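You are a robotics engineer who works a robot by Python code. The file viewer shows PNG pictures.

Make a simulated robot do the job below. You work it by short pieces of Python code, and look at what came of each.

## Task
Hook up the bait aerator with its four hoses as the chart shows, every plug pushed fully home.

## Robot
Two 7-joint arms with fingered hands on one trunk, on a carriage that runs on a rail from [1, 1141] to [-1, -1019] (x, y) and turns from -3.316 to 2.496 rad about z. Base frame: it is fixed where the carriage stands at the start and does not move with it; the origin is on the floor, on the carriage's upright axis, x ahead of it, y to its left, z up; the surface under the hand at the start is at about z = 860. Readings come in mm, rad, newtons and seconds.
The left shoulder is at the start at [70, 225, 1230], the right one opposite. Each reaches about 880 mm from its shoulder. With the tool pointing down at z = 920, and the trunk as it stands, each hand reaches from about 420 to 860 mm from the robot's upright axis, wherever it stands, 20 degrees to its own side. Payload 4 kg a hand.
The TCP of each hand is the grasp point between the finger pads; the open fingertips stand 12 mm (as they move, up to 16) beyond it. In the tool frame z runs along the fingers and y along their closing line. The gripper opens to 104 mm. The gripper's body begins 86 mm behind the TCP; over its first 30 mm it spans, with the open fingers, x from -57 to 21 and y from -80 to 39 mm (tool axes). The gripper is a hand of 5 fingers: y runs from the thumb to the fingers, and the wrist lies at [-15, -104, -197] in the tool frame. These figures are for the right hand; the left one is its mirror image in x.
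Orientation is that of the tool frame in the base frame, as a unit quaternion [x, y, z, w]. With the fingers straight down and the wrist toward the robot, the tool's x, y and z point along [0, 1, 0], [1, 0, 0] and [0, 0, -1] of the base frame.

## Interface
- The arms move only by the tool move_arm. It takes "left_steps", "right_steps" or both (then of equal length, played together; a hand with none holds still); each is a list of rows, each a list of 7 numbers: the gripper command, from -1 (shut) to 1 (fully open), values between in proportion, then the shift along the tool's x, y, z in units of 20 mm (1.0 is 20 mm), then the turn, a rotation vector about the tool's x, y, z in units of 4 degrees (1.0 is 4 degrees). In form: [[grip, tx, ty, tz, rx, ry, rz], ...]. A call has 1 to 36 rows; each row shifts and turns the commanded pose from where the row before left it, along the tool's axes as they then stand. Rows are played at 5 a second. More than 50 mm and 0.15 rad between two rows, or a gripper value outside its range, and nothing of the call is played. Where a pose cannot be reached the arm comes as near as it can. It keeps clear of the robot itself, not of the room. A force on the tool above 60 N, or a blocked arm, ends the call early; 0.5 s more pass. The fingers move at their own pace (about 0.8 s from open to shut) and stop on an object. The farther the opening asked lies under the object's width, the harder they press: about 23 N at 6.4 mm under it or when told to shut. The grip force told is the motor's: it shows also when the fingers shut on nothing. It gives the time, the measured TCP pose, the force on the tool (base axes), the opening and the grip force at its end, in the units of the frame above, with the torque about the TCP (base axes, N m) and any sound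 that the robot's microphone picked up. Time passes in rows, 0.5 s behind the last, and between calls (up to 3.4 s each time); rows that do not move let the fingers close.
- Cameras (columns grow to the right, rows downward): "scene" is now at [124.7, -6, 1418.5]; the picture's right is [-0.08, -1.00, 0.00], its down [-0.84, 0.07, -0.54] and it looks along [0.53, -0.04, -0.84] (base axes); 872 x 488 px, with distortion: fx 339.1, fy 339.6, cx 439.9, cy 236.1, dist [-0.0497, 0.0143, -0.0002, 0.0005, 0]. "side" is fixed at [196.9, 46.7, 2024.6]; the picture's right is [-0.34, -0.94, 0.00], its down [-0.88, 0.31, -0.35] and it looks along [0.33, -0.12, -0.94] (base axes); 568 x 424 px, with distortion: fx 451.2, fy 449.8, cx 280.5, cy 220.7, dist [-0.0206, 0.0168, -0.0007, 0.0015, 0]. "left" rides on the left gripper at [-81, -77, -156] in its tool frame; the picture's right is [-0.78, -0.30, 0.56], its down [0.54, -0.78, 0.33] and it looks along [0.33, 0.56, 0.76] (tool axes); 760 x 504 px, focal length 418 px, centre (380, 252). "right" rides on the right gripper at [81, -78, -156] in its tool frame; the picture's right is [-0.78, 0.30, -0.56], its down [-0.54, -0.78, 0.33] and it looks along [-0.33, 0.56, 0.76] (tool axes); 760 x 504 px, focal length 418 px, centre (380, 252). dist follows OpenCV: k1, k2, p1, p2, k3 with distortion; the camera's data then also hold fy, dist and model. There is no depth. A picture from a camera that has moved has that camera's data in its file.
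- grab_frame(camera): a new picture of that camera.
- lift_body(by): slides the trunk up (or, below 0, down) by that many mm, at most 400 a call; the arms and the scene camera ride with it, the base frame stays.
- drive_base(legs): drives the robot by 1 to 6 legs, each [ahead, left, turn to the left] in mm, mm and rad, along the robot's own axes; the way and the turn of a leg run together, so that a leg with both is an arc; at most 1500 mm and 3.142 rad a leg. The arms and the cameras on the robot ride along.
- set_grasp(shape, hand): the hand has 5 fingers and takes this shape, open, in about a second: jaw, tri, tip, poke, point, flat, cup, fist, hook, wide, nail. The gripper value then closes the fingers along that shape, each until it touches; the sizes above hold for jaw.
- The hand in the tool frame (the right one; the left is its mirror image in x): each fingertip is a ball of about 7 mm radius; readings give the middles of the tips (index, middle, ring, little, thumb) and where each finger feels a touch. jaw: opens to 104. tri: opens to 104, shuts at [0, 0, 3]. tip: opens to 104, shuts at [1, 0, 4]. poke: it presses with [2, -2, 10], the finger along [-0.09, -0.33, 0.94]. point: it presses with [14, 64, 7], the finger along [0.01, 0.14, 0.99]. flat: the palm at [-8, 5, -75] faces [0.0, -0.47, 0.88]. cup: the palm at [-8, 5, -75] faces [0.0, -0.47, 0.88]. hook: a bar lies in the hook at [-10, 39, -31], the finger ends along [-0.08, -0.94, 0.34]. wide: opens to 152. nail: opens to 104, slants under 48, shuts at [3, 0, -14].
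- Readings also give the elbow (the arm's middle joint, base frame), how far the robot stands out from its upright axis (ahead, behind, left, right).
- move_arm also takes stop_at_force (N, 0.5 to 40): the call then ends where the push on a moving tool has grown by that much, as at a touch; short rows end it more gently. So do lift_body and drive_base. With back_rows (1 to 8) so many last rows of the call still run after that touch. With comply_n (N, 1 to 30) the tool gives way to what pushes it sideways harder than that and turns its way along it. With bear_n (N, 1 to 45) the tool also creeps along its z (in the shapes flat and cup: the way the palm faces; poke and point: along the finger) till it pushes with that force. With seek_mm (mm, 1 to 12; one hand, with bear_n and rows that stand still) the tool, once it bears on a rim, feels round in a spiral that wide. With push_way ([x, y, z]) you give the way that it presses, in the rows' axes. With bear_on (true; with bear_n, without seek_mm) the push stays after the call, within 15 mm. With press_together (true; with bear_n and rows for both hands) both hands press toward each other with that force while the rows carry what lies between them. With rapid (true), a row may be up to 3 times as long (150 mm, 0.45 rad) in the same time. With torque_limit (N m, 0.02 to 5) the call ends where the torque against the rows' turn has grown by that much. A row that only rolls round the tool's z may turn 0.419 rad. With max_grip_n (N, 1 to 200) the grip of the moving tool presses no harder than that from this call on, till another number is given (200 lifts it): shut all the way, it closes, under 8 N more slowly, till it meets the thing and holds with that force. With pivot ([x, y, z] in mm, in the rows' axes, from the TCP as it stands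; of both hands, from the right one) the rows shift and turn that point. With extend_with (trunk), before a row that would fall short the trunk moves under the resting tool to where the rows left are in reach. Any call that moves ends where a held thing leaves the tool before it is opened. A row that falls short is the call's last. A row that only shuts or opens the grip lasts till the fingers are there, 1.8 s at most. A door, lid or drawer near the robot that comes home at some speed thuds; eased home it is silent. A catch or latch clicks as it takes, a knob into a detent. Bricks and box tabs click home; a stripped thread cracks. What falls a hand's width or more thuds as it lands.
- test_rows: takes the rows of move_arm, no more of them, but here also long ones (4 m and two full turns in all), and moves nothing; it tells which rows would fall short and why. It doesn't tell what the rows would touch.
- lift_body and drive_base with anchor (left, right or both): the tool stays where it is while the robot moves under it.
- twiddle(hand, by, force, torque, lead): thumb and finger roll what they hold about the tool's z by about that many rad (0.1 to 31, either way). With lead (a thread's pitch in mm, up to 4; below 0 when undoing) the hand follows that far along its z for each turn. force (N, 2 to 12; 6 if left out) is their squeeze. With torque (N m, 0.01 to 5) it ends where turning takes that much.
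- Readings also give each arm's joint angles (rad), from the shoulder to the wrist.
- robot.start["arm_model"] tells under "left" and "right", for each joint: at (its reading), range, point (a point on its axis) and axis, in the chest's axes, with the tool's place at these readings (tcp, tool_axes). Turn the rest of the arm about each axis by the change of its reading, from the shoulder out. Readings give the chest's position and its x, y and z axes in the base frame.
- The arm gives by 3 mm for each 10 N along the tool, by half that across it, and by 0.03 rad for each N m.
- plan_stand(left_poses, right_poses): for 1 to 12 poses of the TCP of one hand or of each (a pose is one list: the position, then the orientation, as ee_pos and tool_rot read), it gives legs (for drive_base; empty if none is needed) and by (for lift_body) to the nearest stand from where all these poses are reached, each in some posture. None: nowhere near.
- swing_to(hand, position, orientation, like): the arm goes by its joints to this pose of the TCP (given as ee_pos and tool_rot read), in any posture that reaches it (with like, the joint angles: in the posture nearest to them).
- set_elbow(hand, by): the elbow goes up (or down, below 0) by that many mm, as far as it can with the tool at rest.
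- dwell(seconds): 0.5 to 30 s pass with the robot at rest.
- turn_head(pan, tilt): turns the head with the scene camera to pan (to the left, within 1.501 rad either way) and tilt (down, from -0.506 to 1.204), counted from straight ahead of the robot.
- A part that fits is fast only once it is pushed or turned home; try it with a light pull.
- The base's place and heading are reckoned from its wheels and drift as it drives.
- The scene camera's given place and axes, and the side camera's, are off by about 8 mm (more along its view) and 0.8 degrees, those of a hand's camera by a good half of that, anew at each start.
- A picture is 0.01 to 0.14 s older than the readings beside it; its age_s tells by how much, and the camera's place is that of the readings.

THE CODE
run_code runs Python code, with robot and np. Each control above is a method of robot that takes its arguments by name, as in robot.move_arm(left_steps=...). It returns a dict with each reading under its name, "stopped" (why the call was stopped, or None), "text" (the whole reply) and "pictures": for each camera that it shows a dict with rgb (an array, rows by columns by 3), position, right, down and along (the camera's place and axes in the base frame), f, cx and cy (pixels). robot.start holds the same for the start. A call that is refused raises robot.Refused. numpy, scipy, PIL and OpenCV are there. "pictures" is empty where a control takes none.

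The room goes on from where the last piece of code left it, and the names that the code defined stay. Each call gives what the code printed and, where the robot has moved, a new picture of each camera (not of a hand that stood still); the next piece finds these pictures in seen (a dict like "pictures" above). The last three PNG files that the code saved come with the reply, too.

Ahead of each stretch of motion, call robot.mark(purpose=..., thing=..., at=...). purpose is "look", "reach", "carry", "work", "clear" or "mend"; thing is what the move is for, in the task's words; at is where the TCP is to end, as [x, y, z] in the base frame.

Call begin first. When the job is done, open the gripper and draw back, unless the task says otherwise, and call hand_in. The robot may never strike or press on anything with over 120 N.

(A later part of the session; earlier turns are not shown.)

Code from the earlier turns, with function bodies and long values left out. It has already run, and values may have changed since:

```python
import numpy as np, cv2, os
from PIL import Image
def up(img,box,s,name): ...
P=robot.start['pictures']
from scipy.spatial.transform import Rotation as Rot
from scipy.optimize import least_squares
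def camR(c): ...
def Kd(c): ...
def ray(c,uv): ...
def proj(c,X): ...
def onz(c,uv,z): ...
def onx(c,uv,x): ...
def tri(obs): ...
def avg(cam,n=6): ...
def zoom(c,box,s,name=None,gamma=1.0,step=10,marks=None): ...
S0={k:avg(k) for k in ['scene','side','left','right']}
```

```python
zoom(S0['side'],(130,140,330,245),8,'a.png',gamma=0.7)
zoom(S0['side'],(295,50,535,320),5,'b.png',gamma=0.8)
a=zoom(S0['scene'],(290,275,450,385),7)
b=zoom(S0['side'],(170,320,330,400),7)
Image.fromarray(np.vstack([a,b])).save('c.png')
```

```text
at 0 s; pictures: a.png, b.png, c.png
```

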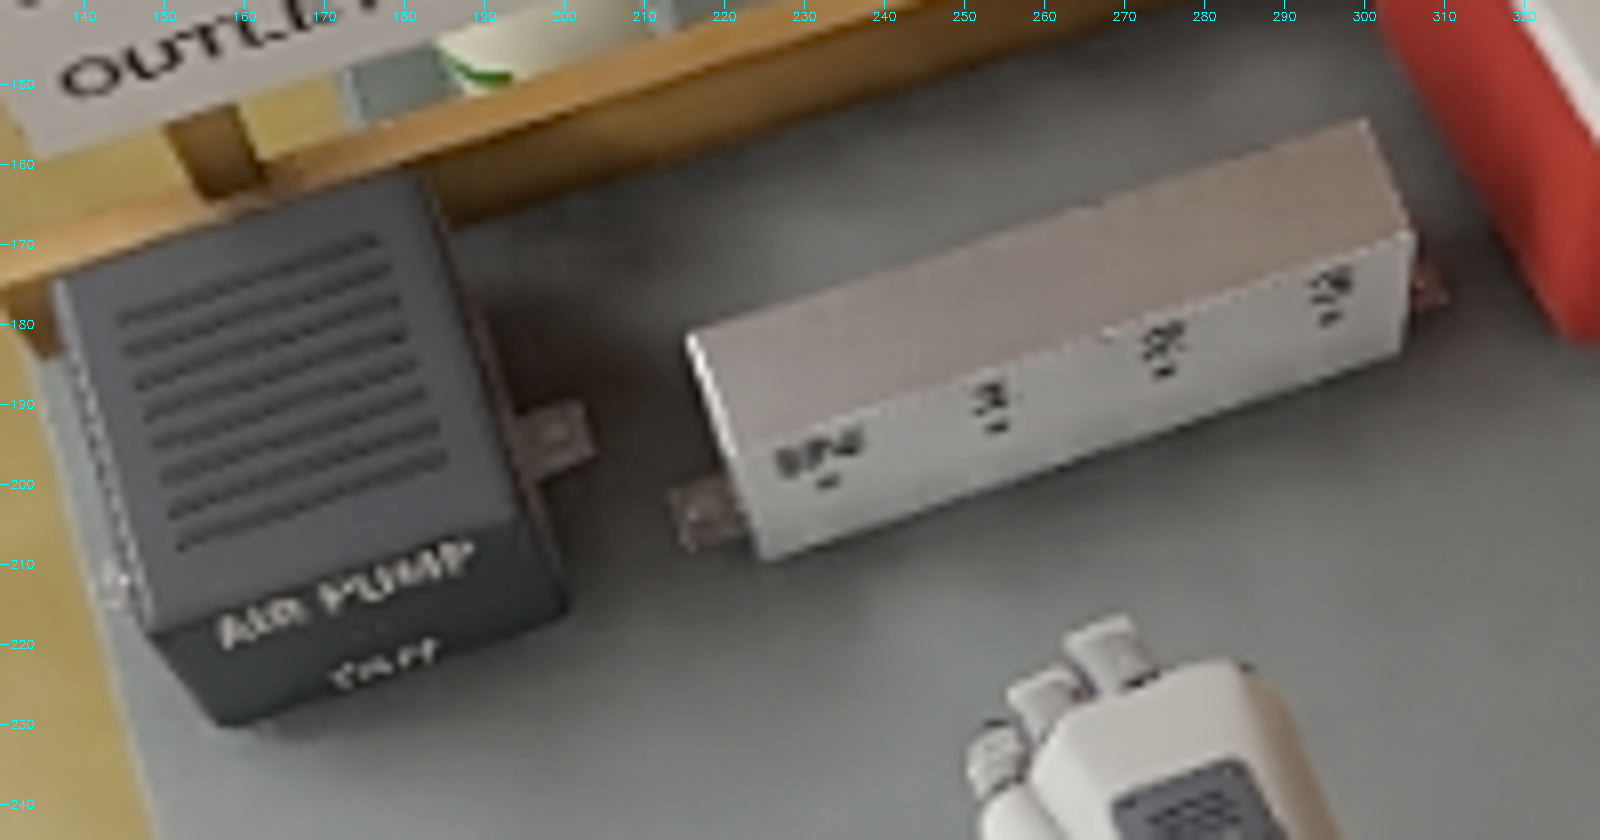

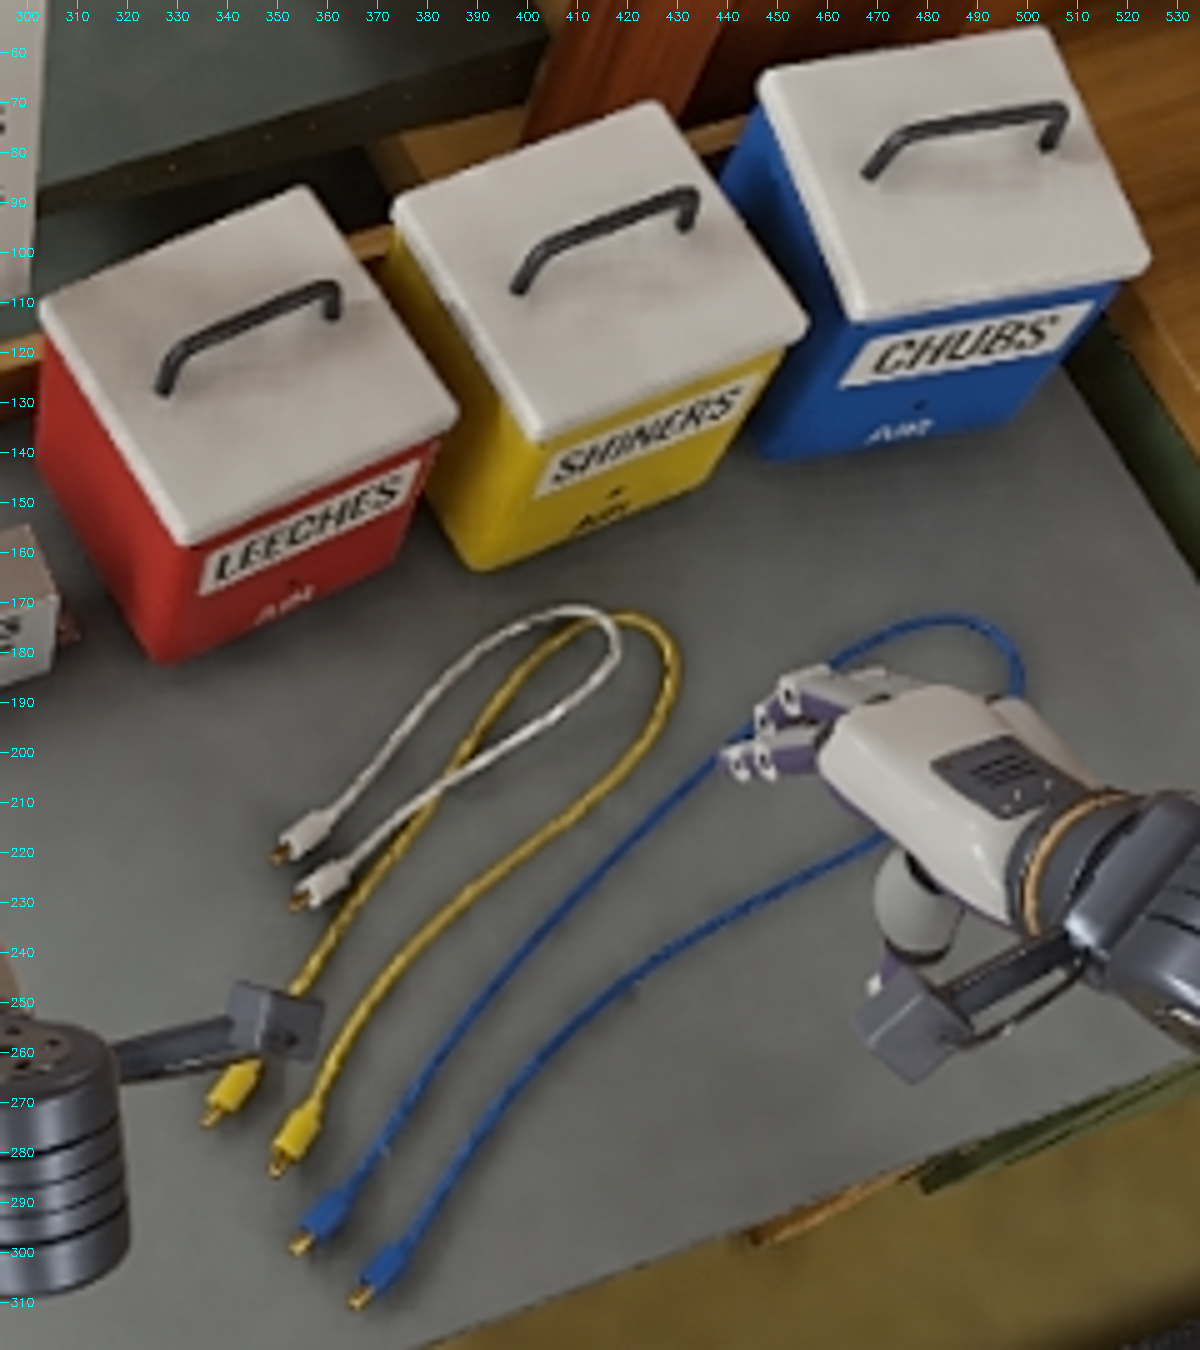

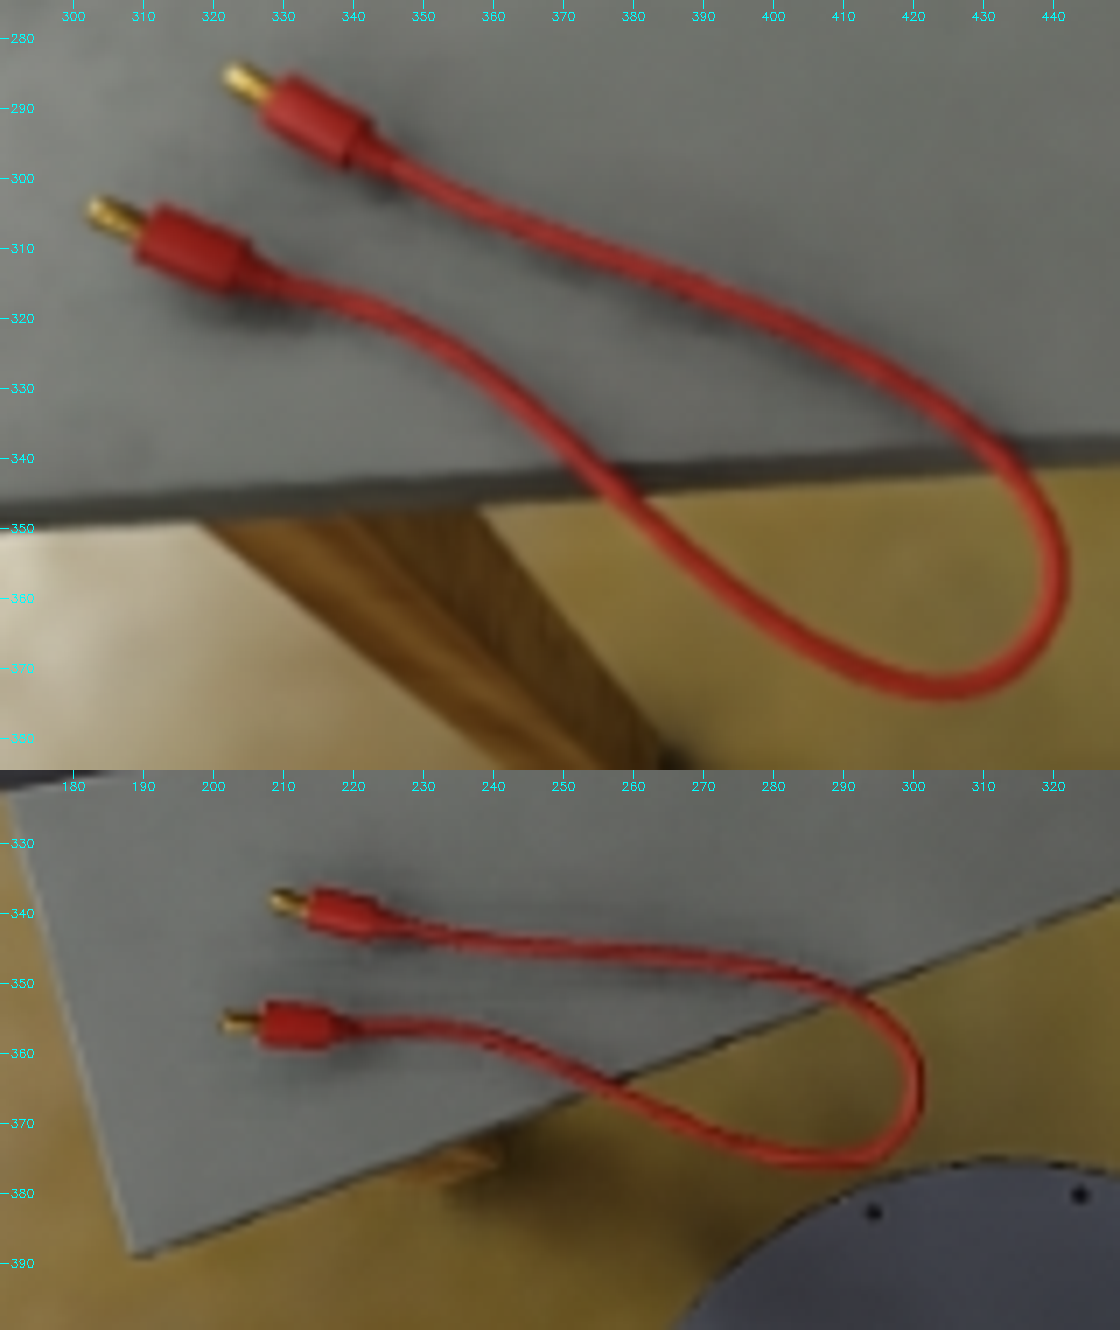

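```python
obs0={
'IN':dict(scene=(414.3,135.4),side=(232.9,199.7),left=(388.3,204.2)),
'1':dict(scene=(442.3,134.1),side=(254.0,192.9),left=(427.8,175.5)),
'2':dict(side=(274.8,185.9),left=(470.5,144.4),right=(157.5,32.7)),
'3':dict(scene=(497.1,131.9),side=(295.6,179.1),left=(517.2,110.1),right=(202.8,66.7)),
'OUT':dict(scene=(339.8,138.9),left=(297.2,271.2)),
'LEE':dict(scene=(571.6,134.4),right=(305.6,154.3),left=(677.3,9.5),side=(352.8,165.8)),
'SHI':dict(scene=(657,134.5),side=(417.4,148.0)),
'CHU':dict(scene=(736.6,134.5),side=(478.6,130.6),right=(494,302.8)),
'mTRF':dict(scene=(513,116),left=(529.7,68.3),right=(232.5,60.3),side=(306,168.3)),
'mTRR':dict(scene=(509.7,101.8),left=(508.7,44),right=(251.3,42.5),side=(300,154.3)),
'mBRF':dict(scene=(506.7,147.8),left=(551.3,118),right=(214.3,104),side=(304.3,183.5)),
'mBLF':dict(scene=(402.7,152.3),left=(391,230.7),side=(225,209.7)),
'mTLR':dict(scene=(398.3,106),left=(341.3,176.7),side=(215,181)),
'w1tip':dict(scene=(553.8,195.2),right=(203,210.8),left=(711.7,164.5),side=(349.3,221.2)),
'w2tip':dict(scene=(557,206.6),right=(188.7,228),left=(735.5,188),side=(353.2,230.4)),
'y1tip':dict(scene=(523.1,252.2),right=(49.3,253.6),left=(711.2,339.3),side=(336,273.8)),
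'y2tip':dict(scene=(539.4,268),right=(45,294.9),side=(349.4,283.8)),
'b1tip':dict(scene=(541.6,290.2),right=(4.5,331.5),side=(353.6,299.4)),
'b2tip':dict(scene=(556.3,309.3),side=(365.2,310.4)),
'r1tip':dict(scene=(322.3,284.9),side=(208.6,338.0)),
'r2tip':dict(scene=(302.7,304.0),side=(201.5,355.6)),
'w1c':dict(scene=(564,192.6),right=(223.5,217.8),left=(732.5,145),side=(355.6,216.3)),
'w2c':dict(scene=(567.5,204.2),right=(210,235.2),side=(359.5,225.8)),
'y1c':dict(scene=(532,245.5),right=(81.5,253.7),left=(724.6,312.5),side=(340.8,267)),
'y2c':dict(scene=(547.6,260.8),right=(78.3,293),side=(353.6,277.2)),
'b1c':dict(scene=(552.7,283.6),right=(41.3,332.2),side=(359.2,293.2)),
'b2c':dict(scene=(566.8,302.5),right=(31.3,377.7),side=(370.8,304.2)),
'r1c':dict(scene=(334.6,292),side=(218.8,340.2)),
'r2c':dict(scene=(317.3,310),side=(211.8,356)),
'hL1':dict(scene=(552.4,64.4),right=(331.3,35),side=(327,127.6)),
'hL2':dict(scene=(598,60),right=(397,84.5),side=(360.8,112.6)),
'hS1':dict(scene=(647,64.6),right=(448,141),side=(398,107.4)),
'hS2':dict(scene=(691,62),right=(498.7,180.8),side=(431.4,94.8)),
'tabFL':dict(scene=(269,348),side=(188.3,389.3)),
}
def corr(c,p):
    # p: 3 translation (cam axes), 3 rotvec (cam axes)
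    R=camR(c); R2=Rot.from_rotvec(p[3:6]).as_matrix().T@R
    d=dict(c); d['position']=np.array(c['position'])+R.T@p[:3]; d['right'],d['down'],d['along']=R2; return d
cams=['scene','side','left','right']
sig={'scene':(5,5,8,.008,.008,.008),'side':(5,5,8,.008,.008,.008),'left':(3,3,4,.005,.005,.005),'right':(3,3,4,.005,.005,.005)}
names=list(obs0)
X0=np.array([tri([(S0[k],uv) for k,uv in obs0[n].items()])[0] for n in names])
def res(p):
    cs={k:corr(S0[k],p[6*i:6*i+6]) for i,k in enumerate(cams)}
    X=p[24:].reshape(-1,3); r=[]
    for n,x in zip(names,X):
        for k,uv in obs0[n].items(): r+=list((proj(cs[k],x)-uv)/0.4)
    for i,k in enumerate(cams): r+=list(p[6*i:6*i+6]/sig[k])
    return np.array(r)
s=least_squares(res,np.r_[np.zeros(24),X0.ravel()],x_scale='jac',loss='soft_l1')
CC={k:s.x[6*i:6*i+6] for i,k in enumerate(cams)}
for k in cams: print(k,CC[k][:3],np.degrees(CC[k][3:]))
W={n:x for n,x in zip(names,s.x[24:].reshape(-1,3))}
C0={k:corr(S0[k],CC[k]) for k in cams}
for n in names: print(n,W[n],{k:np.round(proj(C0[k],W[n])-uv,1).tolist() for k,uv in obs0[n].items()})
for p in ['w1','w2','y1','y2','b1','b2','r1','r2']:
    d=W[p+'tip']-W[p+'c']; print(p,np.linalg.norm(d).round(1),np.degrees(np.arctan2(d[1],d[0])).round(1),np.degrees(np.arcsin(d[2]/np.linalg.norm(d))).round(1))
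```

```text
scene [-3.88  3.94 10.21] [-0.37 -0.09 -0.66]
side [ 0.81  0.16 -0.76] [ 0.19 -0.4   0.34]
left [ 1.43 -0.05 -2.  ] [-0.06  0.04  0.2 ]
right [ 0.76 -2.22 -0.46] [ 0.04  0.12 -0.04]
IN [705.21  11.   900.39] {'scene': [-0.0, -0.1], 'side': [-0.0, -0.1], 'left': [0.0, 0.1]}
1 [704.42 -49.82 901.1 ] {'scene': [-0.1, -0.0], 'side': [0.1, -0.1], 'left': [0.0, 0.0]}
2 [ 705.6  -110.21  899.69] {'side': [0.0, -0.1], 'left': [-0.0, -0.0], 'right': [-0.0, 0.0]}
3 [ 704.78 -171.15  900.62] {'scene': [0.0, -0.0], 'side': [0.1, 0.0], 'left': [-0.0, 0.2], 'right': [0.1, -0.1]}
OUT [705.24 172.46 900.05] {'scene': [0.1, 0.2], 'left': [-0.1, -0.1]}
LEE [ 689.29 -335.35  899.42] {'scene': [-0.2, -0.0], 'right': [0.0, 0.0], 'left': [0.0, -0.1], 'side': [-0.1, 0.1]}
SHI [ 678.56 -529.96  900.65] {'scene': [-0.1, -0.0], 'side': [0.1, 0.0]}
CHU [ 671.18 -719.93  899.75] {'scene': [-0.0, -0.0], 'side': [-0.5, -0.0], 'right': [0.1, 0.1]}
mTRF [ 706.2  -199.72  940.18] {'scene': [0.1, 0.2], 'left': [-0.1, -0.1], 'right': [0.1, 0.0], 'side': [-0.2, 0.6]}
mTRR [ 753.56 -200.96  939.86] {'scene': [-0.1, 0.4], 'left': [0.2, 0.1], 'right': [0.2, -0.5], 'side': [0.0, 0.0]}
mBRF [ 705.5  -200.14  852.42] {'scene': [-0.3, -0.3], 'left': [0.1, 0.1], 'right': [-0.1, 0.1], 'side': [0.4, -0.3]}
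mBLF [706.19  39.92 851.24] {'scene': [0.2, -0.0], 'left': [-0.0, 0.1], 'side': [-0.1, -0.2]}
mTLR [756.36  41.3  938.62] {'scene': [0.4, 0.1], 'left': [-0.1, -0.0], 'side': [-0.2, 0.0]}
w1tip [ 550.59 -270.63  863.35] {'scene': [0.2, -0.1], 'right': [0.3, -0.1], 'left': [0.0, 0.2], 'side': [-0.4, 0.1]}
w2tip [ 521.23 -269.33  863.86] {'scene': [0.1, -0.2], 'right': [0.3, -0.1], 'left': [0.0, 0.2], 'side': [-0.5, 0.4]}
y1tip [ 423.93 -180.87  859.23] {'scene': [0.1, -0.0], 'right': [0.1, -0.1], 'left': [0.0, 0.1], 'side': [-0.0, 0.8]}
y2tip [ 387.5  -202.89  862.97] {'scene': [0.2, 0.0], 'right': [0.1, -0.1], 'side': [-0.2, 0.4]}
b1tip [ 346.11 -197.82  860.69] {'scene': [0.0, -0.1], 'right': [0.0, -0.0], 'side': [-0.1, 0.4]}
b2tip [ 310.93 -216.1   857.6 ] {'scene': [-0.0, -0.0], 'side': [0.1, 0.0]}
r1tip [379.91 183.03 864.03] {'scene': [0.0, -0.0], 'side': [-0.0, 0.0]}
r2tip [344.53 210.91 868.83] {'scene': [-0.1, 0.1], 'side': [0.1, -0.1]}
w1c [ 558.64 -294.25  859.78] {'scene': [-0.4, 0.0], 'right': [-0.1, 0.1], 'left': [0.0, -0.3], 'side': [-0.1, 0.2]}
w2c [ 528.02 -293.06  861.73] {'scene': [-0.3, -0.4], 'right': [0.1, 0.1], 'side': [0.1, 0.3]}
y1c [ 438.48 -201.59  856.75] {'scene': [0.1, -0.1], 'right': [-0.3, 0.4], 'left': [-0.1, -0.6], 'side': [0.2, 0.3]}
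y2c [ 403.19 -222.88  857.98] {'scene': [0.0, 0.1], 'right': [-0.1, -0.0], 'side': [0.0, -0.6]}
b1c [ 357.81 -220.45  858.74] {'scene': [-0.3, -0.1], 'right': [-0.0, 0.1], 'side': [0.4, -0.4]}
b2c [ 321.61 -237.65  856.43] {'scene': [-0.1, 0.2], 'right': [-0.0, -0.1], 'side': [0.4, -0.4]}
r1c [366.26 160.83 861.79] {'scene': [0.1, -0.1], 'side': [-0.1, 0.1]}
r2c [336.14 188.3  859.27] {'scene': [-0.1, 0.1], 'side': [0.1, -0.1]}
hL1 [ 762.62 -276.73 1020.05] {'scene': [0.0, -0.0], 'right': [-0.1, 0.0], 'side': [0.2, -0.3]}
hL2 [ 774.74 -376.75 1020.34] {'scene': [0.1, -0.0], 'right': [-0.2, -0.0], 'side': [0.1, -0.3]}
hS1 [ 755.96 -475.58 1019.67] {'scene': [0.0, 0.1], 'right': [-0.1, -0.1], 'side': [0.2, -0.1]}
hS2 [ 761.57 -574.8  1020.71] {'scene': [0.2, -0.0], 'right': [-0.2, 0.0], 'side': [-0.1, -0.2]}
tabFL [282.17 268.76 838.99] {'scene': [-0.1, 0.1], 'side': [0.1, -0.3]}
w1 25.2 108.8 8.1
w2 24.8 106.0 4.9
y1 25.4 125.1 5.6
y2 25.9 128.1 11.1
b1 25.5 117.3 4.4
b2 24.1 116.4 2.8
r1 26.2 58.4 4.9
r2 25.9 69.6 21.6
at 0 s; pictures: none, as the robot has not moved
```

```python
robot.mark(purpose='reach',thing='white hose plug',at=[558,-294,862])
r=robot.set_grasp(shape='tip',hand='right')
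print(r['text'])
```

```text
time_s: 0.9
left_ee_pos: [449.0, -43.0, 1129.9]
left_tool_rot: [0.707, 0.708, -0.001, 0.0]
left_ft_force: [-0.5, -0.7, 0.0]
left_torque: [-0.03, 0.01, 0.03]
left_grip_width: 103.9
left_grip_force: 0.0
left_shape: jaw
left_fingertips: [[-6.3, 58.6, 3.2], [11.1, 59.0, 4.4], [28.0, 60.8, -0.1], [42.4, 57.8, -19.1], [-0.5, -59.1, 1.6]]
left_joint angles: [1.845, 0.251, -1.511, 2.019, 1.23, -1.691, 1.738]
left_elbow: [390.3, 287.1, 1322.3]
right_ee_pos: [368.2, -376.2, 1195.6]
right_tool_rot: [0.707, 0.707, 0.0, 0.0]
right_ft_force: [-0.3, -0.5, -0.2]
right_torque: [-0.04, 0.02, 0.01]
right_grip_width: 103.3
right_grip_force: 0.1
right_shape: tip
right_fingertips: [[0.5, 57.8, 3.4], [-8.8, -4.0, -41.7], [-25.1, -7.5, -49.7], [-35.4, -8.9, -55.1], [0.6, -58.3, 2.2]]
right_joint angles: [0.468, 1.239, 0.417, 2.313, -1.669, 1.955, -2.517]
right_elbow: [134.0, -550.6, 1143.9]
trunk travel left (down, up): [-725.0, 215.0]
robot x, y, heading: [-1.3, -1.6, -0.001]
stands out: [526.0, 228.0, 1361.0, 1239.0]
chest position: [-0.2, 0.0, 1230.7]
chest axes: [[1.0, 0.0, 0.0], [0.0, 1.0, 0.0], [0.0, 0.0, 1.0]]
head pan, tilt: [-0.08, 1.005]
at 1 s; pictures: scene, side
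```

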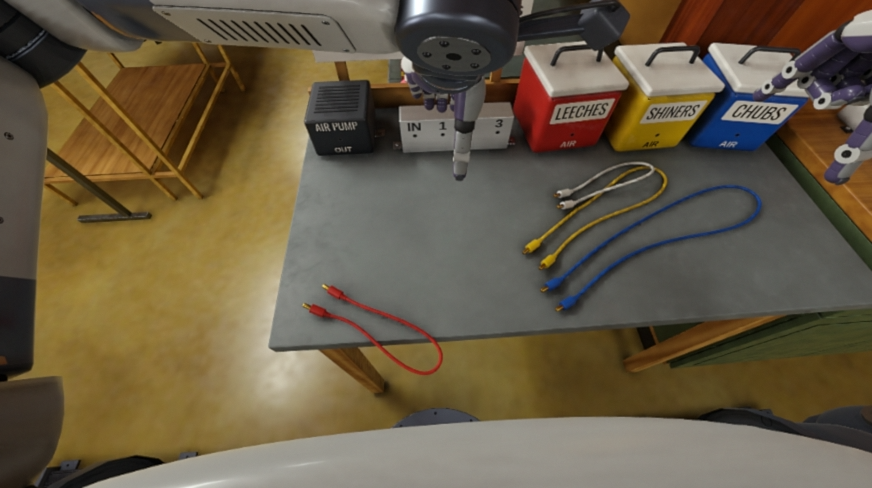

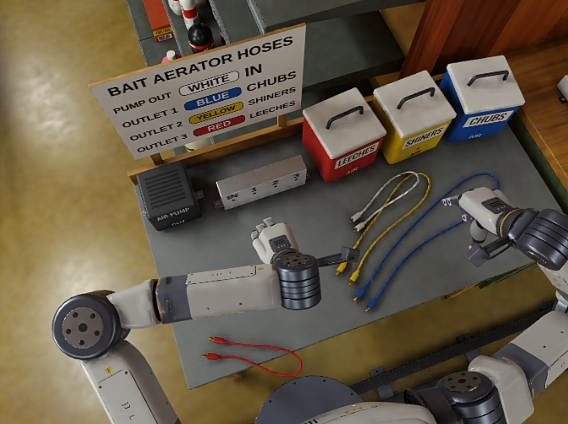

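```python
AM=robot.start['arm_model']
def fk(hand,q,pts=False):
    m=AM[hand]; R=np.eye(3); t=np.zeros(3); P=[]
    for i in range(7):
        p=np.array(m['point'][i]); a=np.array(m['axis'][i]); a=a/np.linalg.norm(a)
        P.append(R@p+t)
        Ri=Rot.from_rotvec(a*(q[i]-m['at'][i])).as_matrix()
        t=R@(p-Ri@p)+t; R=R@Ri
    pos=R@np.array(m['tcp'])+t; Rt=R@np.array(m['tool_axes']).T
    return (pos,Rt,np.array(P)) if pts else (pos,Rt)
def ik(hand,pos,Rt,q0,chest=(0,0,1230.7),head=0,w=1.0):
    Rb=Rot.from_euler('z',head).as_matrix()
    pos=Rb.T@(np.array(pos)-chest); Rt=Rb.T@Rt
    rg=np.array(AM[hand]['range']); q0=np.clip(q0,rg[:,0]+.02,rg[:,1]-.02)
    def f(q):
        p,R=fk(hand,q); return np.r_[p-pos,300*Rot.from_matrix(R.T@Rt).as_rotvec(),w*(q-q0)]
    s=least_squares(f,q0,bounds=(rg[:,0]+.01,rg[:,1]-.01)); return s.x,np.linalg.norm(s.fun[:6])
def Rplug(h,a,roll=0):
    h,a,roll=np.radians([h,a,roll]); d=np.array([np.cos(h),np.sin(h),0]);u=np.array([0,0,1.])
    x=d*np.cos(a)+u*np.sin(a); z=d*np.sin(a)-u*np.cos(a)
    return Rot.from_rotvec(d*roll).as_matrix()@np.c_[x,np.cross(z,x),z]
def pose(r,hand='right'): return np.array(r[hand+'_ee_pos'],float),Rot.from_quat(r[hand+'_tool_rot']).as_matrix()
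def interp(p0,R0,p1,R1,n):
    rv=Rot.from_matrix(R0.T@R1).as_rotvec()
    return [(p0+(p1-p0)*s,R0@Rot.from_rotvec(rv*s).as_matrix()) for s in np.arange(1,n+1)/n]
def follow(hand,path,q,chest=(0,0,1230.7),head=0,show=3):
    for i,(p,R) in enumerate(path):
        q,e=ik(hand,p,R,q,chest,head)
        if i%show==show-1 or i==len(path)-1: print('  ',p.round(0),q.round(2),'err %.1f'%e,'elbow',fk(hand,q,True)[2][3].round(0))
    return q
last=r
p0,R0=pose(r); q=np.array(r['right_joint angles'])
pg=np.array([558,-294,862.]); Rg=Rplug(108,30)
q1=follow('right',interp(p0,R0,pg,Rg,9),q)
for yrel in [0,-100,-200,-300,-400,-500,-600]:
    print(yrel); follow('right',interp(pg,Rg,np.array([685,yrel,900.]),Rplug(0,30),10),q1,show=10)
c=avg('right',3); Image.fromarray(c['rgb']).save('a.png')
```

```text
[ 431. -349. 1084.] [ 0.23  0.97  0.33  2.23 -1.9   1.72 -2.7 ] err 0.0 elbow [ 131. -509. -178.]
   [ 495. -321.  973.] [ 0.2   0.77  0.13  1.95 -1.99  1.47 -2.96] err 0.0 elbow [ 137. -464. -233.]
   [ 558. -294.  862.] [ 0.67  1.08 -0.93  1.61 -1.57  0.71 -2.99] err 32.1 elbow [ 186. -518. -129.]
0
   [685.   0. 900.] [ 1.15 -0.18 -1.34  0.79 -2.84  1.77 -0.49] err 0.0 elbow [ 373. -144. -132.]
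-100
   [ 685. -100.  900.] [ 1.1   0.12 -1.3   1.14 -2.85  1.82 -0.53] err 0.0 elbow [ 375. -247. -151.]
-200
   [ 685. -200.  900.] [ 1.05  0.37 -1.24  1.32 -2.85  1.77 -0.6 ] err 0.0 elbow [ 355. -330. -155.]
-300
   [ 685. -300.  900.] [ 1.    0.57 -1.16  1.4  -2.85  1.66 -0.7 ] err 0.0 elbow [ 322. -394. -154.]
-400
   [ 685. -400.  900.] [ 0.92  0.73 -1.02  1.38 -2.85  1.51 -0.84] err 0.0 elbow [ 287. -439. -152.]
-500
   [ 685. -500.  900.] [ 0.84  0.82 -0.84  1.26 -2.85  1.33 -1.02] err 0.0 elbow [ 260. -462. -154.]
-600
   [ 685. -600.  900.] [ 0.81  0.82 -0.64  1.02 -2.85  1.13 -1.26] err 0.0 elbow [ 254. -467. -154.]
at 1 s; pictures: a.png
```

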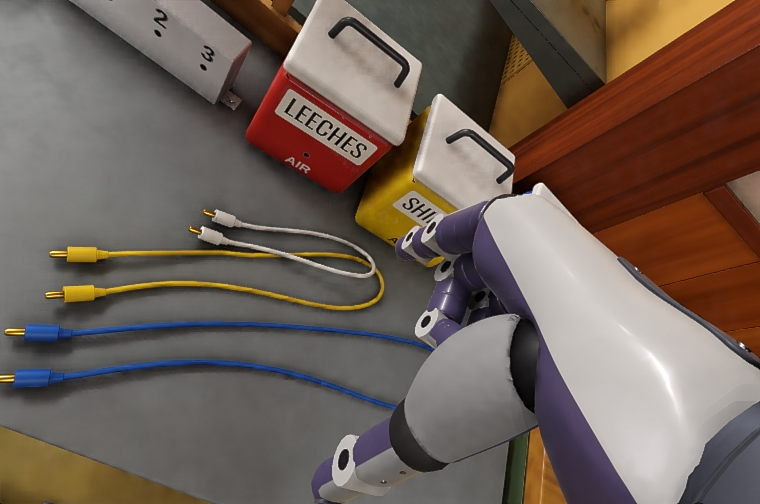

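```python
qn=np.array([0.4,0.8,0.0,1.8,1.2,-1.3,0.2])
picks={'w':([558,-294,862.],108),'y':([438,-201,862.],125),'b':([322,-238,862.],116),'r':([336,188,862.],65)}
for yb in [0,200,350]:
  for k,(p,h) in picks.items():
    q,e=ik('right',np.array(p),Rplug(h,28),qn,chest=(0,yb,1230.7))
    print(yb,k,q.round(2),'%.1f'%e,fk('right',q,True)[2][3].round(0))
q1,e=ik('right',pg,Rg,qn)
for yrel in [0,-100,-200,-300,-400,-500,-600,-700]:
    print(yrel); follow('right',interp(pg,Rg,np.array([685,yrel,900.]),Rplug(0,28),10),q1,show=10)
def rows_from(path,p,R,grip):
    rows=[]
    gs=np.broadcast_to(grip,len(path))
    for (p1,R1),g in zip(path,gs):
        t=R.T@(p1-p)/20; rv=np.degrees(Rot.from_matrix(R.T@R1).as_rotvec())/4
        rows.append([float(g)]+t.tolist()+rv.tolist()); p,R=p1,R1
    return rows
rr=robot.test_rows(right_steps=rows_from(interp(p0,R0,pg+[0,0,60],Rg,10),p0,R0,0))
print(rr['text'])
print(robot.plan_stand(right_poses=[list(pg)+list(Rot.from_matrix(Rg).as_quat()),[685,172,900]+list(Rot.from_matrix(Rplug(0,28)).as_quat())])['text'])
```

```text
0 w [ 0.32  0.66 -0.12  1.51  1.26 -1.23 -0.14] 0.0 [ 174. -431. -250.]
0 y [ 0.09  0.7  -0.17  1.9   1.31 -1.26 -0.13] 0.0 [ 112. -442. -260.]
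0 b [-0.48  0.62  0.27  2.23  1.27 -1.23 -0.13] 0.0 [ -38. -428. -251.]
0 r [ 0.05 -0.2  -1.22  1.84 -0.7  -1.6   1.64] 0.0 [  95. -140. -329.]
200 w [ 0.56  0.78  0.03  0.86  1.39 -1.45 -0.68] 0.0 [ 215. -465. -194.]
200 y [ 0.06  0.8   0.2   1.49  1.54 -1.53 -0.6 ] 0.0 [ 103. -471. -233.]
200 b [-0.35  0.63  0.69  1.74  1.5  -1.63 -0.6 ] 0.0 [  -7. -435. -257.]
200 r [-0.4   0.06 -0.72  2.36 -0.58 -1.29  1.16] 0.0 [ -49. -234. -319.]
350 w [ 1.03  0.87 -0.05  0.12  1.22 -1.45 -1.15] 49.5 [ 268. -485.  -95.]
350 y [ 0.38  0.92  0.15  0.85  1.51 -1.72 -1.02] 0.0 [ 164. -497. -182.]
350 b [-0.15  0.88  0.69  1.12  1.54 -1.77 -0.95] 0.0 [  55. -495. -207.]
350 r [-0.61  0.07 -0.08  2.5   0.03 -1.1   0.71] 7.3 [-108. -248. -289.]
0
   [685.   0. 900.] [ 0.89 -0.39 -0.53  0.76 -0.61 -1.72  2.27] err 0.0 elbow [ 322.  -86. -182.]
-100
   [ 685. -100.  900.] [ 0.7  -0.3  -0.28  1.11 -0.82 -1.66  1.98] err 0.0 elbow [ 292. -118. -235.]
-200
   [ 685. -200.  900.] [ 0.63 -0.14 -0.21  1.3  -0.73 -1.63  1.83] err 0.0 elbow [ 283. -173. -260.]
-300
   [ 685. -300.  900.] [ 0.6   0.02 -0.12  1.37 -0.61 -1.57  1.71] err 0.0 elbow [ 278. -230. -269.]
-400
   [ 685. -400.  900.] [ 0.6   0.18 -0.02  1.36 -0.46 -1.48  1.62] err 0.0 elbow [ 275. -286. -265.]
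-500
   [ 685. -500.  900.] [ 0.63  0.34  0.05  1.24 -0.32 -1.35  1.54] err 0.0 elbow [ 275. -340. -247.]
-600
   [ 685. -600.  900.] [ 0.72  0.49  0.08  0.99 -0.19 -1.17  1.46] err 0.0 elbow [ 281. -387. -212.]
-700
   [ 685. -700.  900.] [ 0.98  0.63 -0.01  0.48 -0.09 -0.87  1.36] err 0.0 elbow [ 309. -424. -138.]
right hand would fall short: row 10 (row 10: joint 7 at its end (1 is at the shoulder); short by 33.0 mm and 0.052 rad; another posture of the arm reaches the last pose; with extend_with the robot looks for a place from which the rows are in reach)
right fingertips at the last pose, as now bent (base frame): [[612.0, -274.0, 920.0], [563.0, -323.0, 954.0], [565.0, -341.0, 953.0], [568.0, -353.0, 952.0], [501.0, -311.0, 920.0]]
legs: [[0.0, 0.0, 1.047]]
by: 0.0
at 1 s; pictures: scene, side
```

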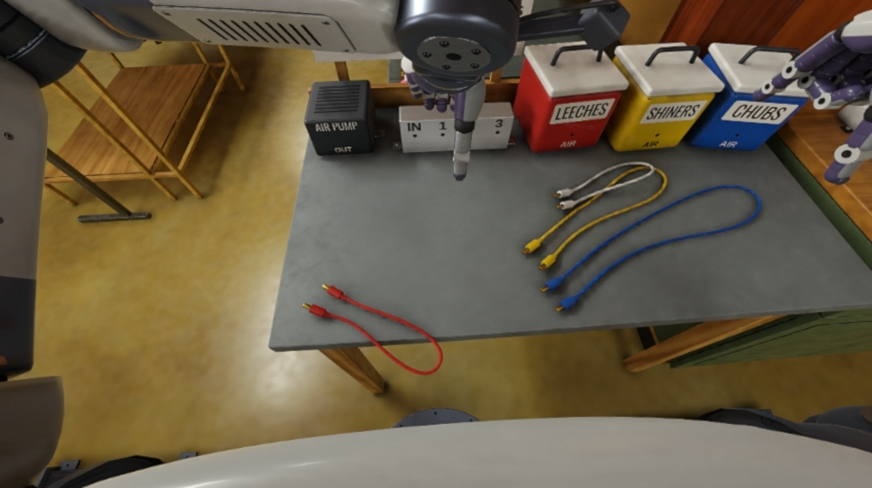

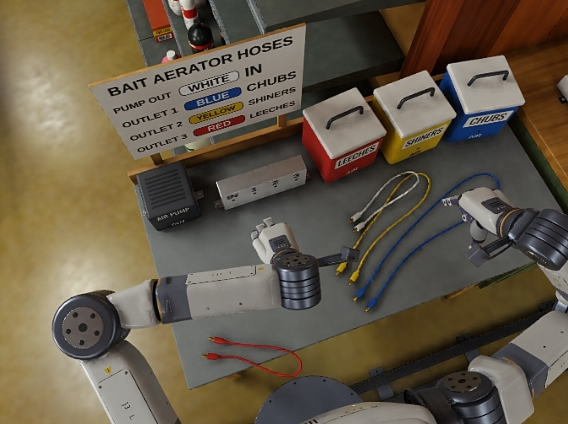

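```python
q0=np.array(last['right_joint angles'])
ph=np.array([520,-310,1040.]); Rh=Rplug(108,28)
qh,e=ik('right',ph,Rh,qn); print(qh,e)
for s in np.linspace(0,1,9):
    p,R,Pj=fk('right',q0+(qh-q0)*s,True); print((p+[0,0,1230.7]).round(0),(Pj[5]+[0,0,1230.7]).round(0),(p+R@[81,-78,-156]+[0,0,1230.7]).round(0))
pl0,Rl0=pose(last,'left'); ql=np.array(last['left_joint angles'])
for yaw,tilt,pl in [(-90,30,[430,260,1090]),(-70,30,[430,300,1090]),(-100,35,[440,250,1080])]:
    Rl=Rot.from_euler('x',-tilt,degrees=True).as_matrix()@Rot.from_euler('z',yaw,degrees=True).as_matrix()@Rl0
    pl=np.array(pl,float)
    print('left',yaw,tilt); follow('left',interp(pl0,Rl0,pl,Rl,15),ql,show=5)
    c=dict(position=pl+Rl@[-81,-77,-156],right=Rl@[-0.78,-0.30,0.56],down=Rl@[0.54,-0.78,0.33],along=Rl@[0.33,0.56,0.76],f=418,cx=380,cy=252)
    print(c['position'],proj(c,[[700,-130,900],[700,-400,900],[700,-630,900],[400,-200,860]]))
    print(robot.test_rows(left_steps=rows_from(interp(pl0,Rl0,pl,Rl,15),pl0,Rl0,1))['text'])
```

```text
[ 0.44  0.86  0.01  1.8   1.41 -1.5   0.18] 0.001326245673852347
[ 368. -376. 1196.] [ 264. -391. 1394.] [ 290. -295. 1352.]
[ 377. -256. 1241.] [ 289. -406. 1381.] [ 304. -304. 1412.]
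[ 365. -202. 1352.] [ 314. -419. 1365.] [ 340. -363. 1453.]
[ 389. -249. 1468.] [ 340. -430. 1345.] [ 404. -437. 1432.]
[ 470. -360. 1504.] [ 365. -438. 1323.] [ 465. -470. 1347.]
[ 574. -450. 1423.] [ 389. -444. 1297.] [ 487. -443. 1252.]
[ 635. -461. 1267.] [ 412. -447. 1269.] [ 470. -386. 1202.]
[ 614. -394. 1117.] [ 434. -446. 1239.] [ 448. -346. 1202.]
[ 520. -310. 1040.] [ 453. -443. 1207.] [ 446. -336. 1216.]
left -90 30
   [ 443.   58. 1117.] [ 1.71  0.86 -1.48  2.37  1.1  -1.16  1.16] err 0.0 elbow [304. 470.  34.]
   [ 436.  159. 1103.] [ 1.5   1.36 -1.43  2.24  1.92 -0.67 -0.25] err 0.0 elbow [162. 553.  -3.]
   [ 430.  260. 1090.] [ 1.31  1.41 -1.34  1.82  2.67 -1.19 -1.42] err 0.0 elbow [144. 557. -15.]
[ 349.11  404.51 1186.96] [[330.21 318.6 ]
 [345.25 238.94]
 [353.12 197.29]
 [492.95 213.64]]
every row is in reach
left fingertips at the last pose, as now bent (base frame): [[425.0, 209.0, 1116.0], [442.0, 208.0, 1116.0], [459.0, 209.0, 1120.0], [474.0, 221.0, 1135.0], [430.0, 311.0, 1059.0]]
left -70 30
   [ 443.   71. 1117.] [ 1.71  0.88 -1.47  2.38  1.11 -1.22  1.25] err 0.0 elbow [299. 474.  35.]
   [ 436.  186. 1103.] [ 1.55  1.44 -1.46  2.28  1.78 -0.68  0.04] err 0.0 elbow [135. 559.   1.]
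   [ 430.  300. 1090.] [ 1.43  1.55 -1.5   1.85  2.67 -1.06 -1.2 ] err 0.0 elbow [ 98. 564.  -2.]
[ 327.77  416.54 1203.11] [[370.32 234.76]
 [404.91 161.63]
 [424.46 120.3 ]
 [556.19 177.02]]
every row is in reach
left fingertips at the last pose, as now bent (base frame): [[445.0, 251.0, 1116.0], [461.0, 254.0, 1112.0], [478.0, 261.0, 1113.0], [491.0, 277.0, 1126.0], [410.0, 348.0, 1061.0]]
left -100 35
   [ 446.   55. 1113.] [ 1.69  0.88 -1.5   2.37  1.05 -1.09  1.12] err 0.0 elbow [299. 475.  30.]
   [ 443.  152. 1097.] [ 1.43  1.34 -1.41  2.2   2.08 -0.61 -0.54] err 0.0 elbow [166. 552. -11.]
   [ 440.  250. 1080.] [ 1.22  1.31 -1.28  1.72  2.72 -1.29 -1.62] err 0.0 elbow [170. 549. -31.]
[ 373.65  412.96 1156.61] [[334.51 372.61]
 [343.13 293.47]
 [347.41 254.2 ]
 [487.72 245.14]]
every row is in reach
left fingertips at the last pose, as now bent (base frame): [[425.0, 203.0, 1109.0], [441.0, 199.0, 1111.0], [458.0, 198.0, 1116.0], [473.0, 210.0, 1132.0], [451.0, 297.0, 1045.0]]
at 1 s; pictures: scene, side
```

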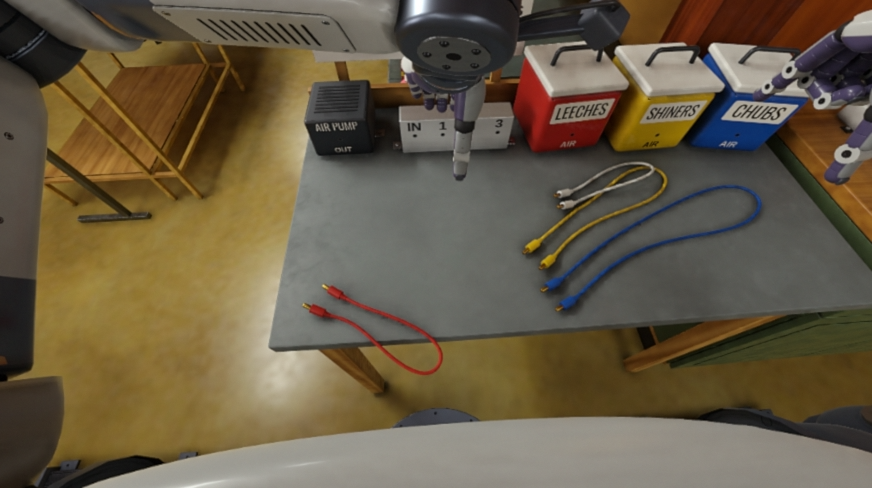

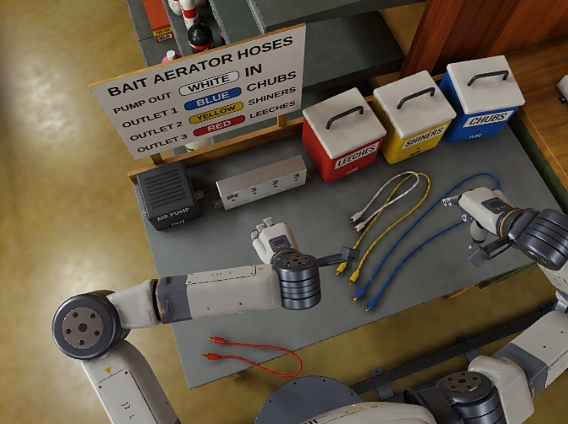

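```python
def show(r,hand='right'):
    p,R=pose(r,hand)
    print('t',r['time_s'],'stopped',r['stopped'],'| pos',p,'| F',r[hand+'_ft_force'],'T',r[hand+'_torque'],'| w',r[hand+'_grip_width'],'gf',r[hand+'_grip_force'],'| q',r[hand+'_joint angles'],'elb',r[hand+'_elbow'],'base',r['robot x, y, heading'],'chest',r['chest position'])
    for l in r['text'].split('\n'):
        k=l.split(':')[0]
        if k not in robot.start and not l.startswith('at '): print('   >>',l)
def smooth(way,vmax=40,wmax=0.13,nmin=2,ease=True):
    # way: list of (p,R); time-scaled path through the way points with eased ends
    cost=[0]
    for (pa,Ra),(pb,Rb) in zip(way[:-1],way[1:]):
        cost.append(cost[-1]+max(np.linalg.norm(pb-pa)/vmax,np.linalg.norm(Rot.from_matrix(Ra.T@Rb).as_rotvec())/wmax,1e-6))
    T=cost[-1]; n=max(nmin,int(np.ceil(T+(1.5 if ease else 0))))
    w=np.ones(n)
    if ease and n>=4: w[0]=w[-1]=0.45; w[1]=w[-2]=0.85 if n>4 else 1
    ss=np.cumsum(w)/w.sum()*T; out=[]
    for s in ss:
        i=min(np.searchsorted(cost,s-1e-9)-1,len(way)-2); i=max(i,0)
        f=(s-cost[i])/(cost[i+1]-cost[i]); (pa,Ra),(pb,Rb)=way[i],way[i+1]
        out.append((pa+(pb-pa)*f,Ra@Rot.from_rotvec(Rot.from_matrix(Ra.T@Rb).as_rotvec()*f).as_matrix()))
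    return out
Rl=Rot.from_euler('x',-30,degrees=True).as_matrix()@Rot.from_euler('z',-70,degrees=True).as_matrix()@Rl0
pl=np.array([450,290,1090.])
robot.mark(purpose='clear',thing='left hand out of the work area',at=pl.tolist())
last=robot.move_arm(left_steps=rows_from(smooth([(pl0,Rl0),(pl,Rl)]),pl0,Rl0,1)); show(last,'left')
ph=np.array([535,-302,1010.]); qh,e=ik('right',ph,Rh,qn)
robot.mark(purpose='reach',thing='white hose plug',at=ph.tolist())
try:
    last=robot.swing_to(hand='right',position=ph.tolist(),orientation=Rot.from_matrix(Rh).as_quat().tolist(),like=qh.tolist()); show(last)
except robot.Refused as e: print('refused',e)
```

```text
t 3.8 stopped None | pos [ 451.5  290.4 1091. ] | F [0.2, 0.8, 0.2] T [0.0, -0.04, -0.01] | w 103.9 gf 0.1 | q [1.311, 1.478, -1.349, 1.805, 2.641, -1.058, -1.169] elb [116.6, 560.9, 1223.0] base [-1.3, -1.6, -0.001] chest [0.2, 0.6, 1228.3]
   >> left joints allow a turn about the tool's z of: [2.269, -3.491]
t 9.6 stopped None | pos [ 533.9 -301.2 1010.6] | F [-0.6, 0.2, 0.4] T [0.02, 0.02, -0.04] | w 103.8 gf 0.0 | q [0.445, 0.878, -0.103, 1.754, 1.415, -1.384, 0.157] elb [183.4, -486.2, 1038.6] base [-1.3, -1.6, -0.001] chest [-1.2, 1.7, 1230.5]
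at 10 s; pictures: scene, right, left, side
```

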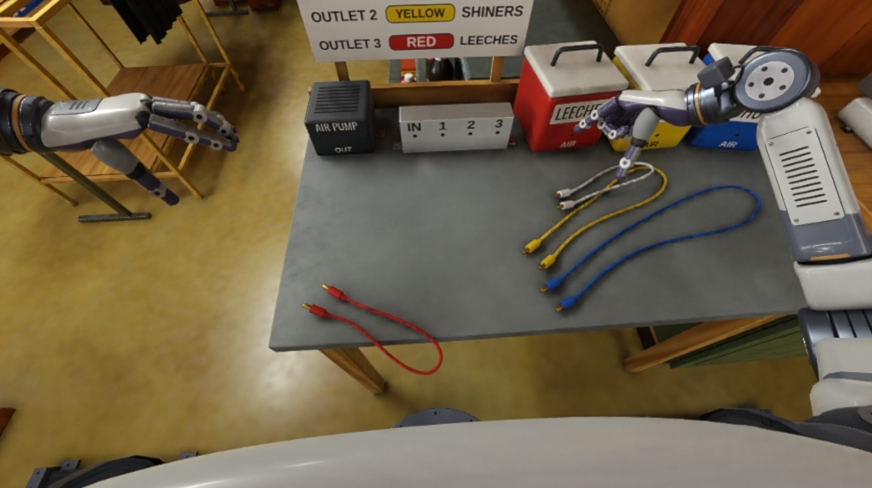

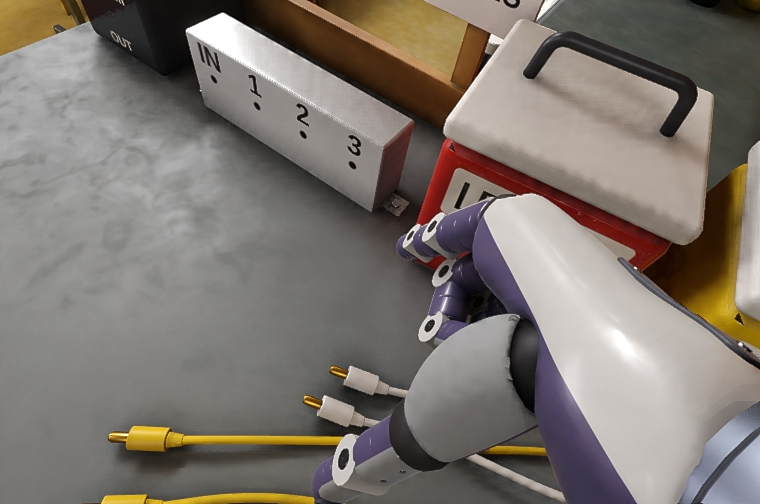

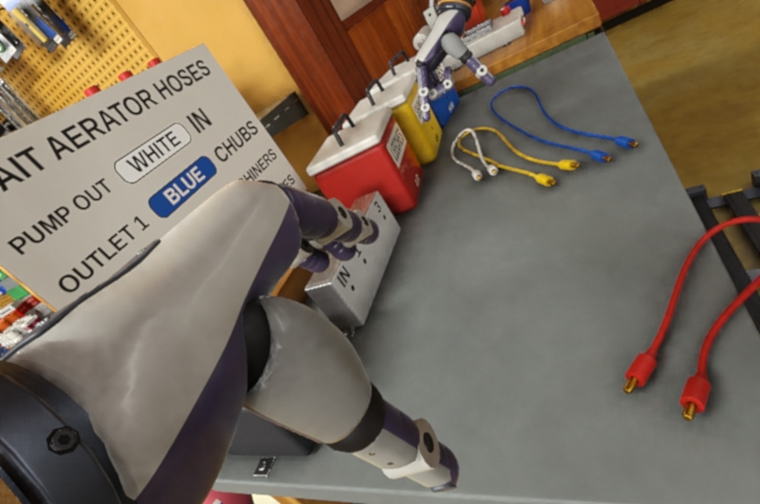

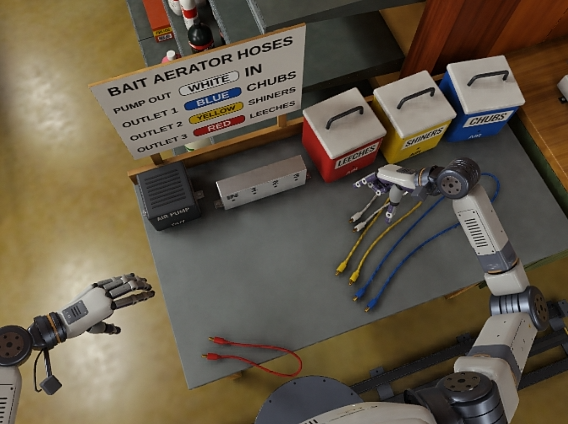

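```python
S1={k:avg(k,4) for k in ['left','right']}
for k in S1:
    c=corr(S1[k],CC[k])
    print(k,{n:proj(c,W[n]).round(1).tolist() for n in ['IN','1','2','3','OUT','mTRF','mTRR','mBRF','mTLR','mBLF','w1tip','w2tip','w1c','w2c','y1tip','y1c','y2tip','b1tip','b2tip','r1tip','r2tip','r1c','r2c','hL1','hL2']})
zoom(S1['right'],(90,350,420,470),5,'a.png')
zoom(S1['right'],(170,0,440,230),6,'b.png')
a=zoom(S1['left'],(440,120,660,200),7); b=zoom(S1['left'],(540,330,760,430),7)
Image.fromarray(np.vstack([a,b])).save('c.png')
```

```text
left {'IN': [350.5, 292.2], '1': [363.0, 264.7], '2': [373.4, 242.0], '3': [383.0, 220.6], 'OUT': [307.4, 388.1], 'mTRF': [375.7, 194.5], 'mTRR': [354.8, 202.2], 'mBRF': [399.1, 231.7], 'mTLR': [301.3, 295.2], 'mBLF': [361.3, 329.5], 'w1tip': [478.3, 181.5], 'w2tip': [493.9, 176.2], 'w1c': [476.1, 178.0], 'w2c': [491.6, 172.0], 'y1tip': [553.9, 186.6], 'y1c': [544.1, 184.0], 'y2tip': [577.9, 169.2], 'b1tip': [609.4, 162.5], 'b2tip': [635.4, 149.8], 'r1tip': [627.0, 396.0], 'r2tip': [688.3, 423.4], 'r1c': [641.6, 373.0], 'r2c': [695.4, 402.1], 'hL1': [341.4, 148.6], 'hL2': [352.6, 129.2]}
right {'IN': [216.6, 78.8], '1': [259.1, 105.2], '2': [305.7, 133.9], '3': [354.6, 164.0], 'OUT': [114.4, 16.1], 'mTRF': [385.7, 146.3], 'mTRR': [416.0, 120.6], 'mBRF': [373.8, 211.1], 'mTLR': [226.1, 12.9], 'mBLF': [207.6, 104.9], 'w1tip': [333.5, 366.7], 'w2tip': [307.3, 396.3], 'w1c': [363.4, 378.2], 'w2c': [338.0, 409.3], 'y1tip': [113.6, 434.8], 'y1c': [153.7, 436.3], 'y2tip': [82.1, 507.3], 'b1tip': [11.0, 570.1], 'b2tip': [-32.3, 662.8], 'r1tip': [-232.4, 196.3], 'r2tip': [-315.7, 200.2], 'r1c': [-238.7, 222.3], 'r2c': [-303.2, 229.3], 'hL1': [531.4, 74.4], 'hL2': [669.0, 131.0]}
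at 10 s; pictures: a.png, b.png, c.png
```

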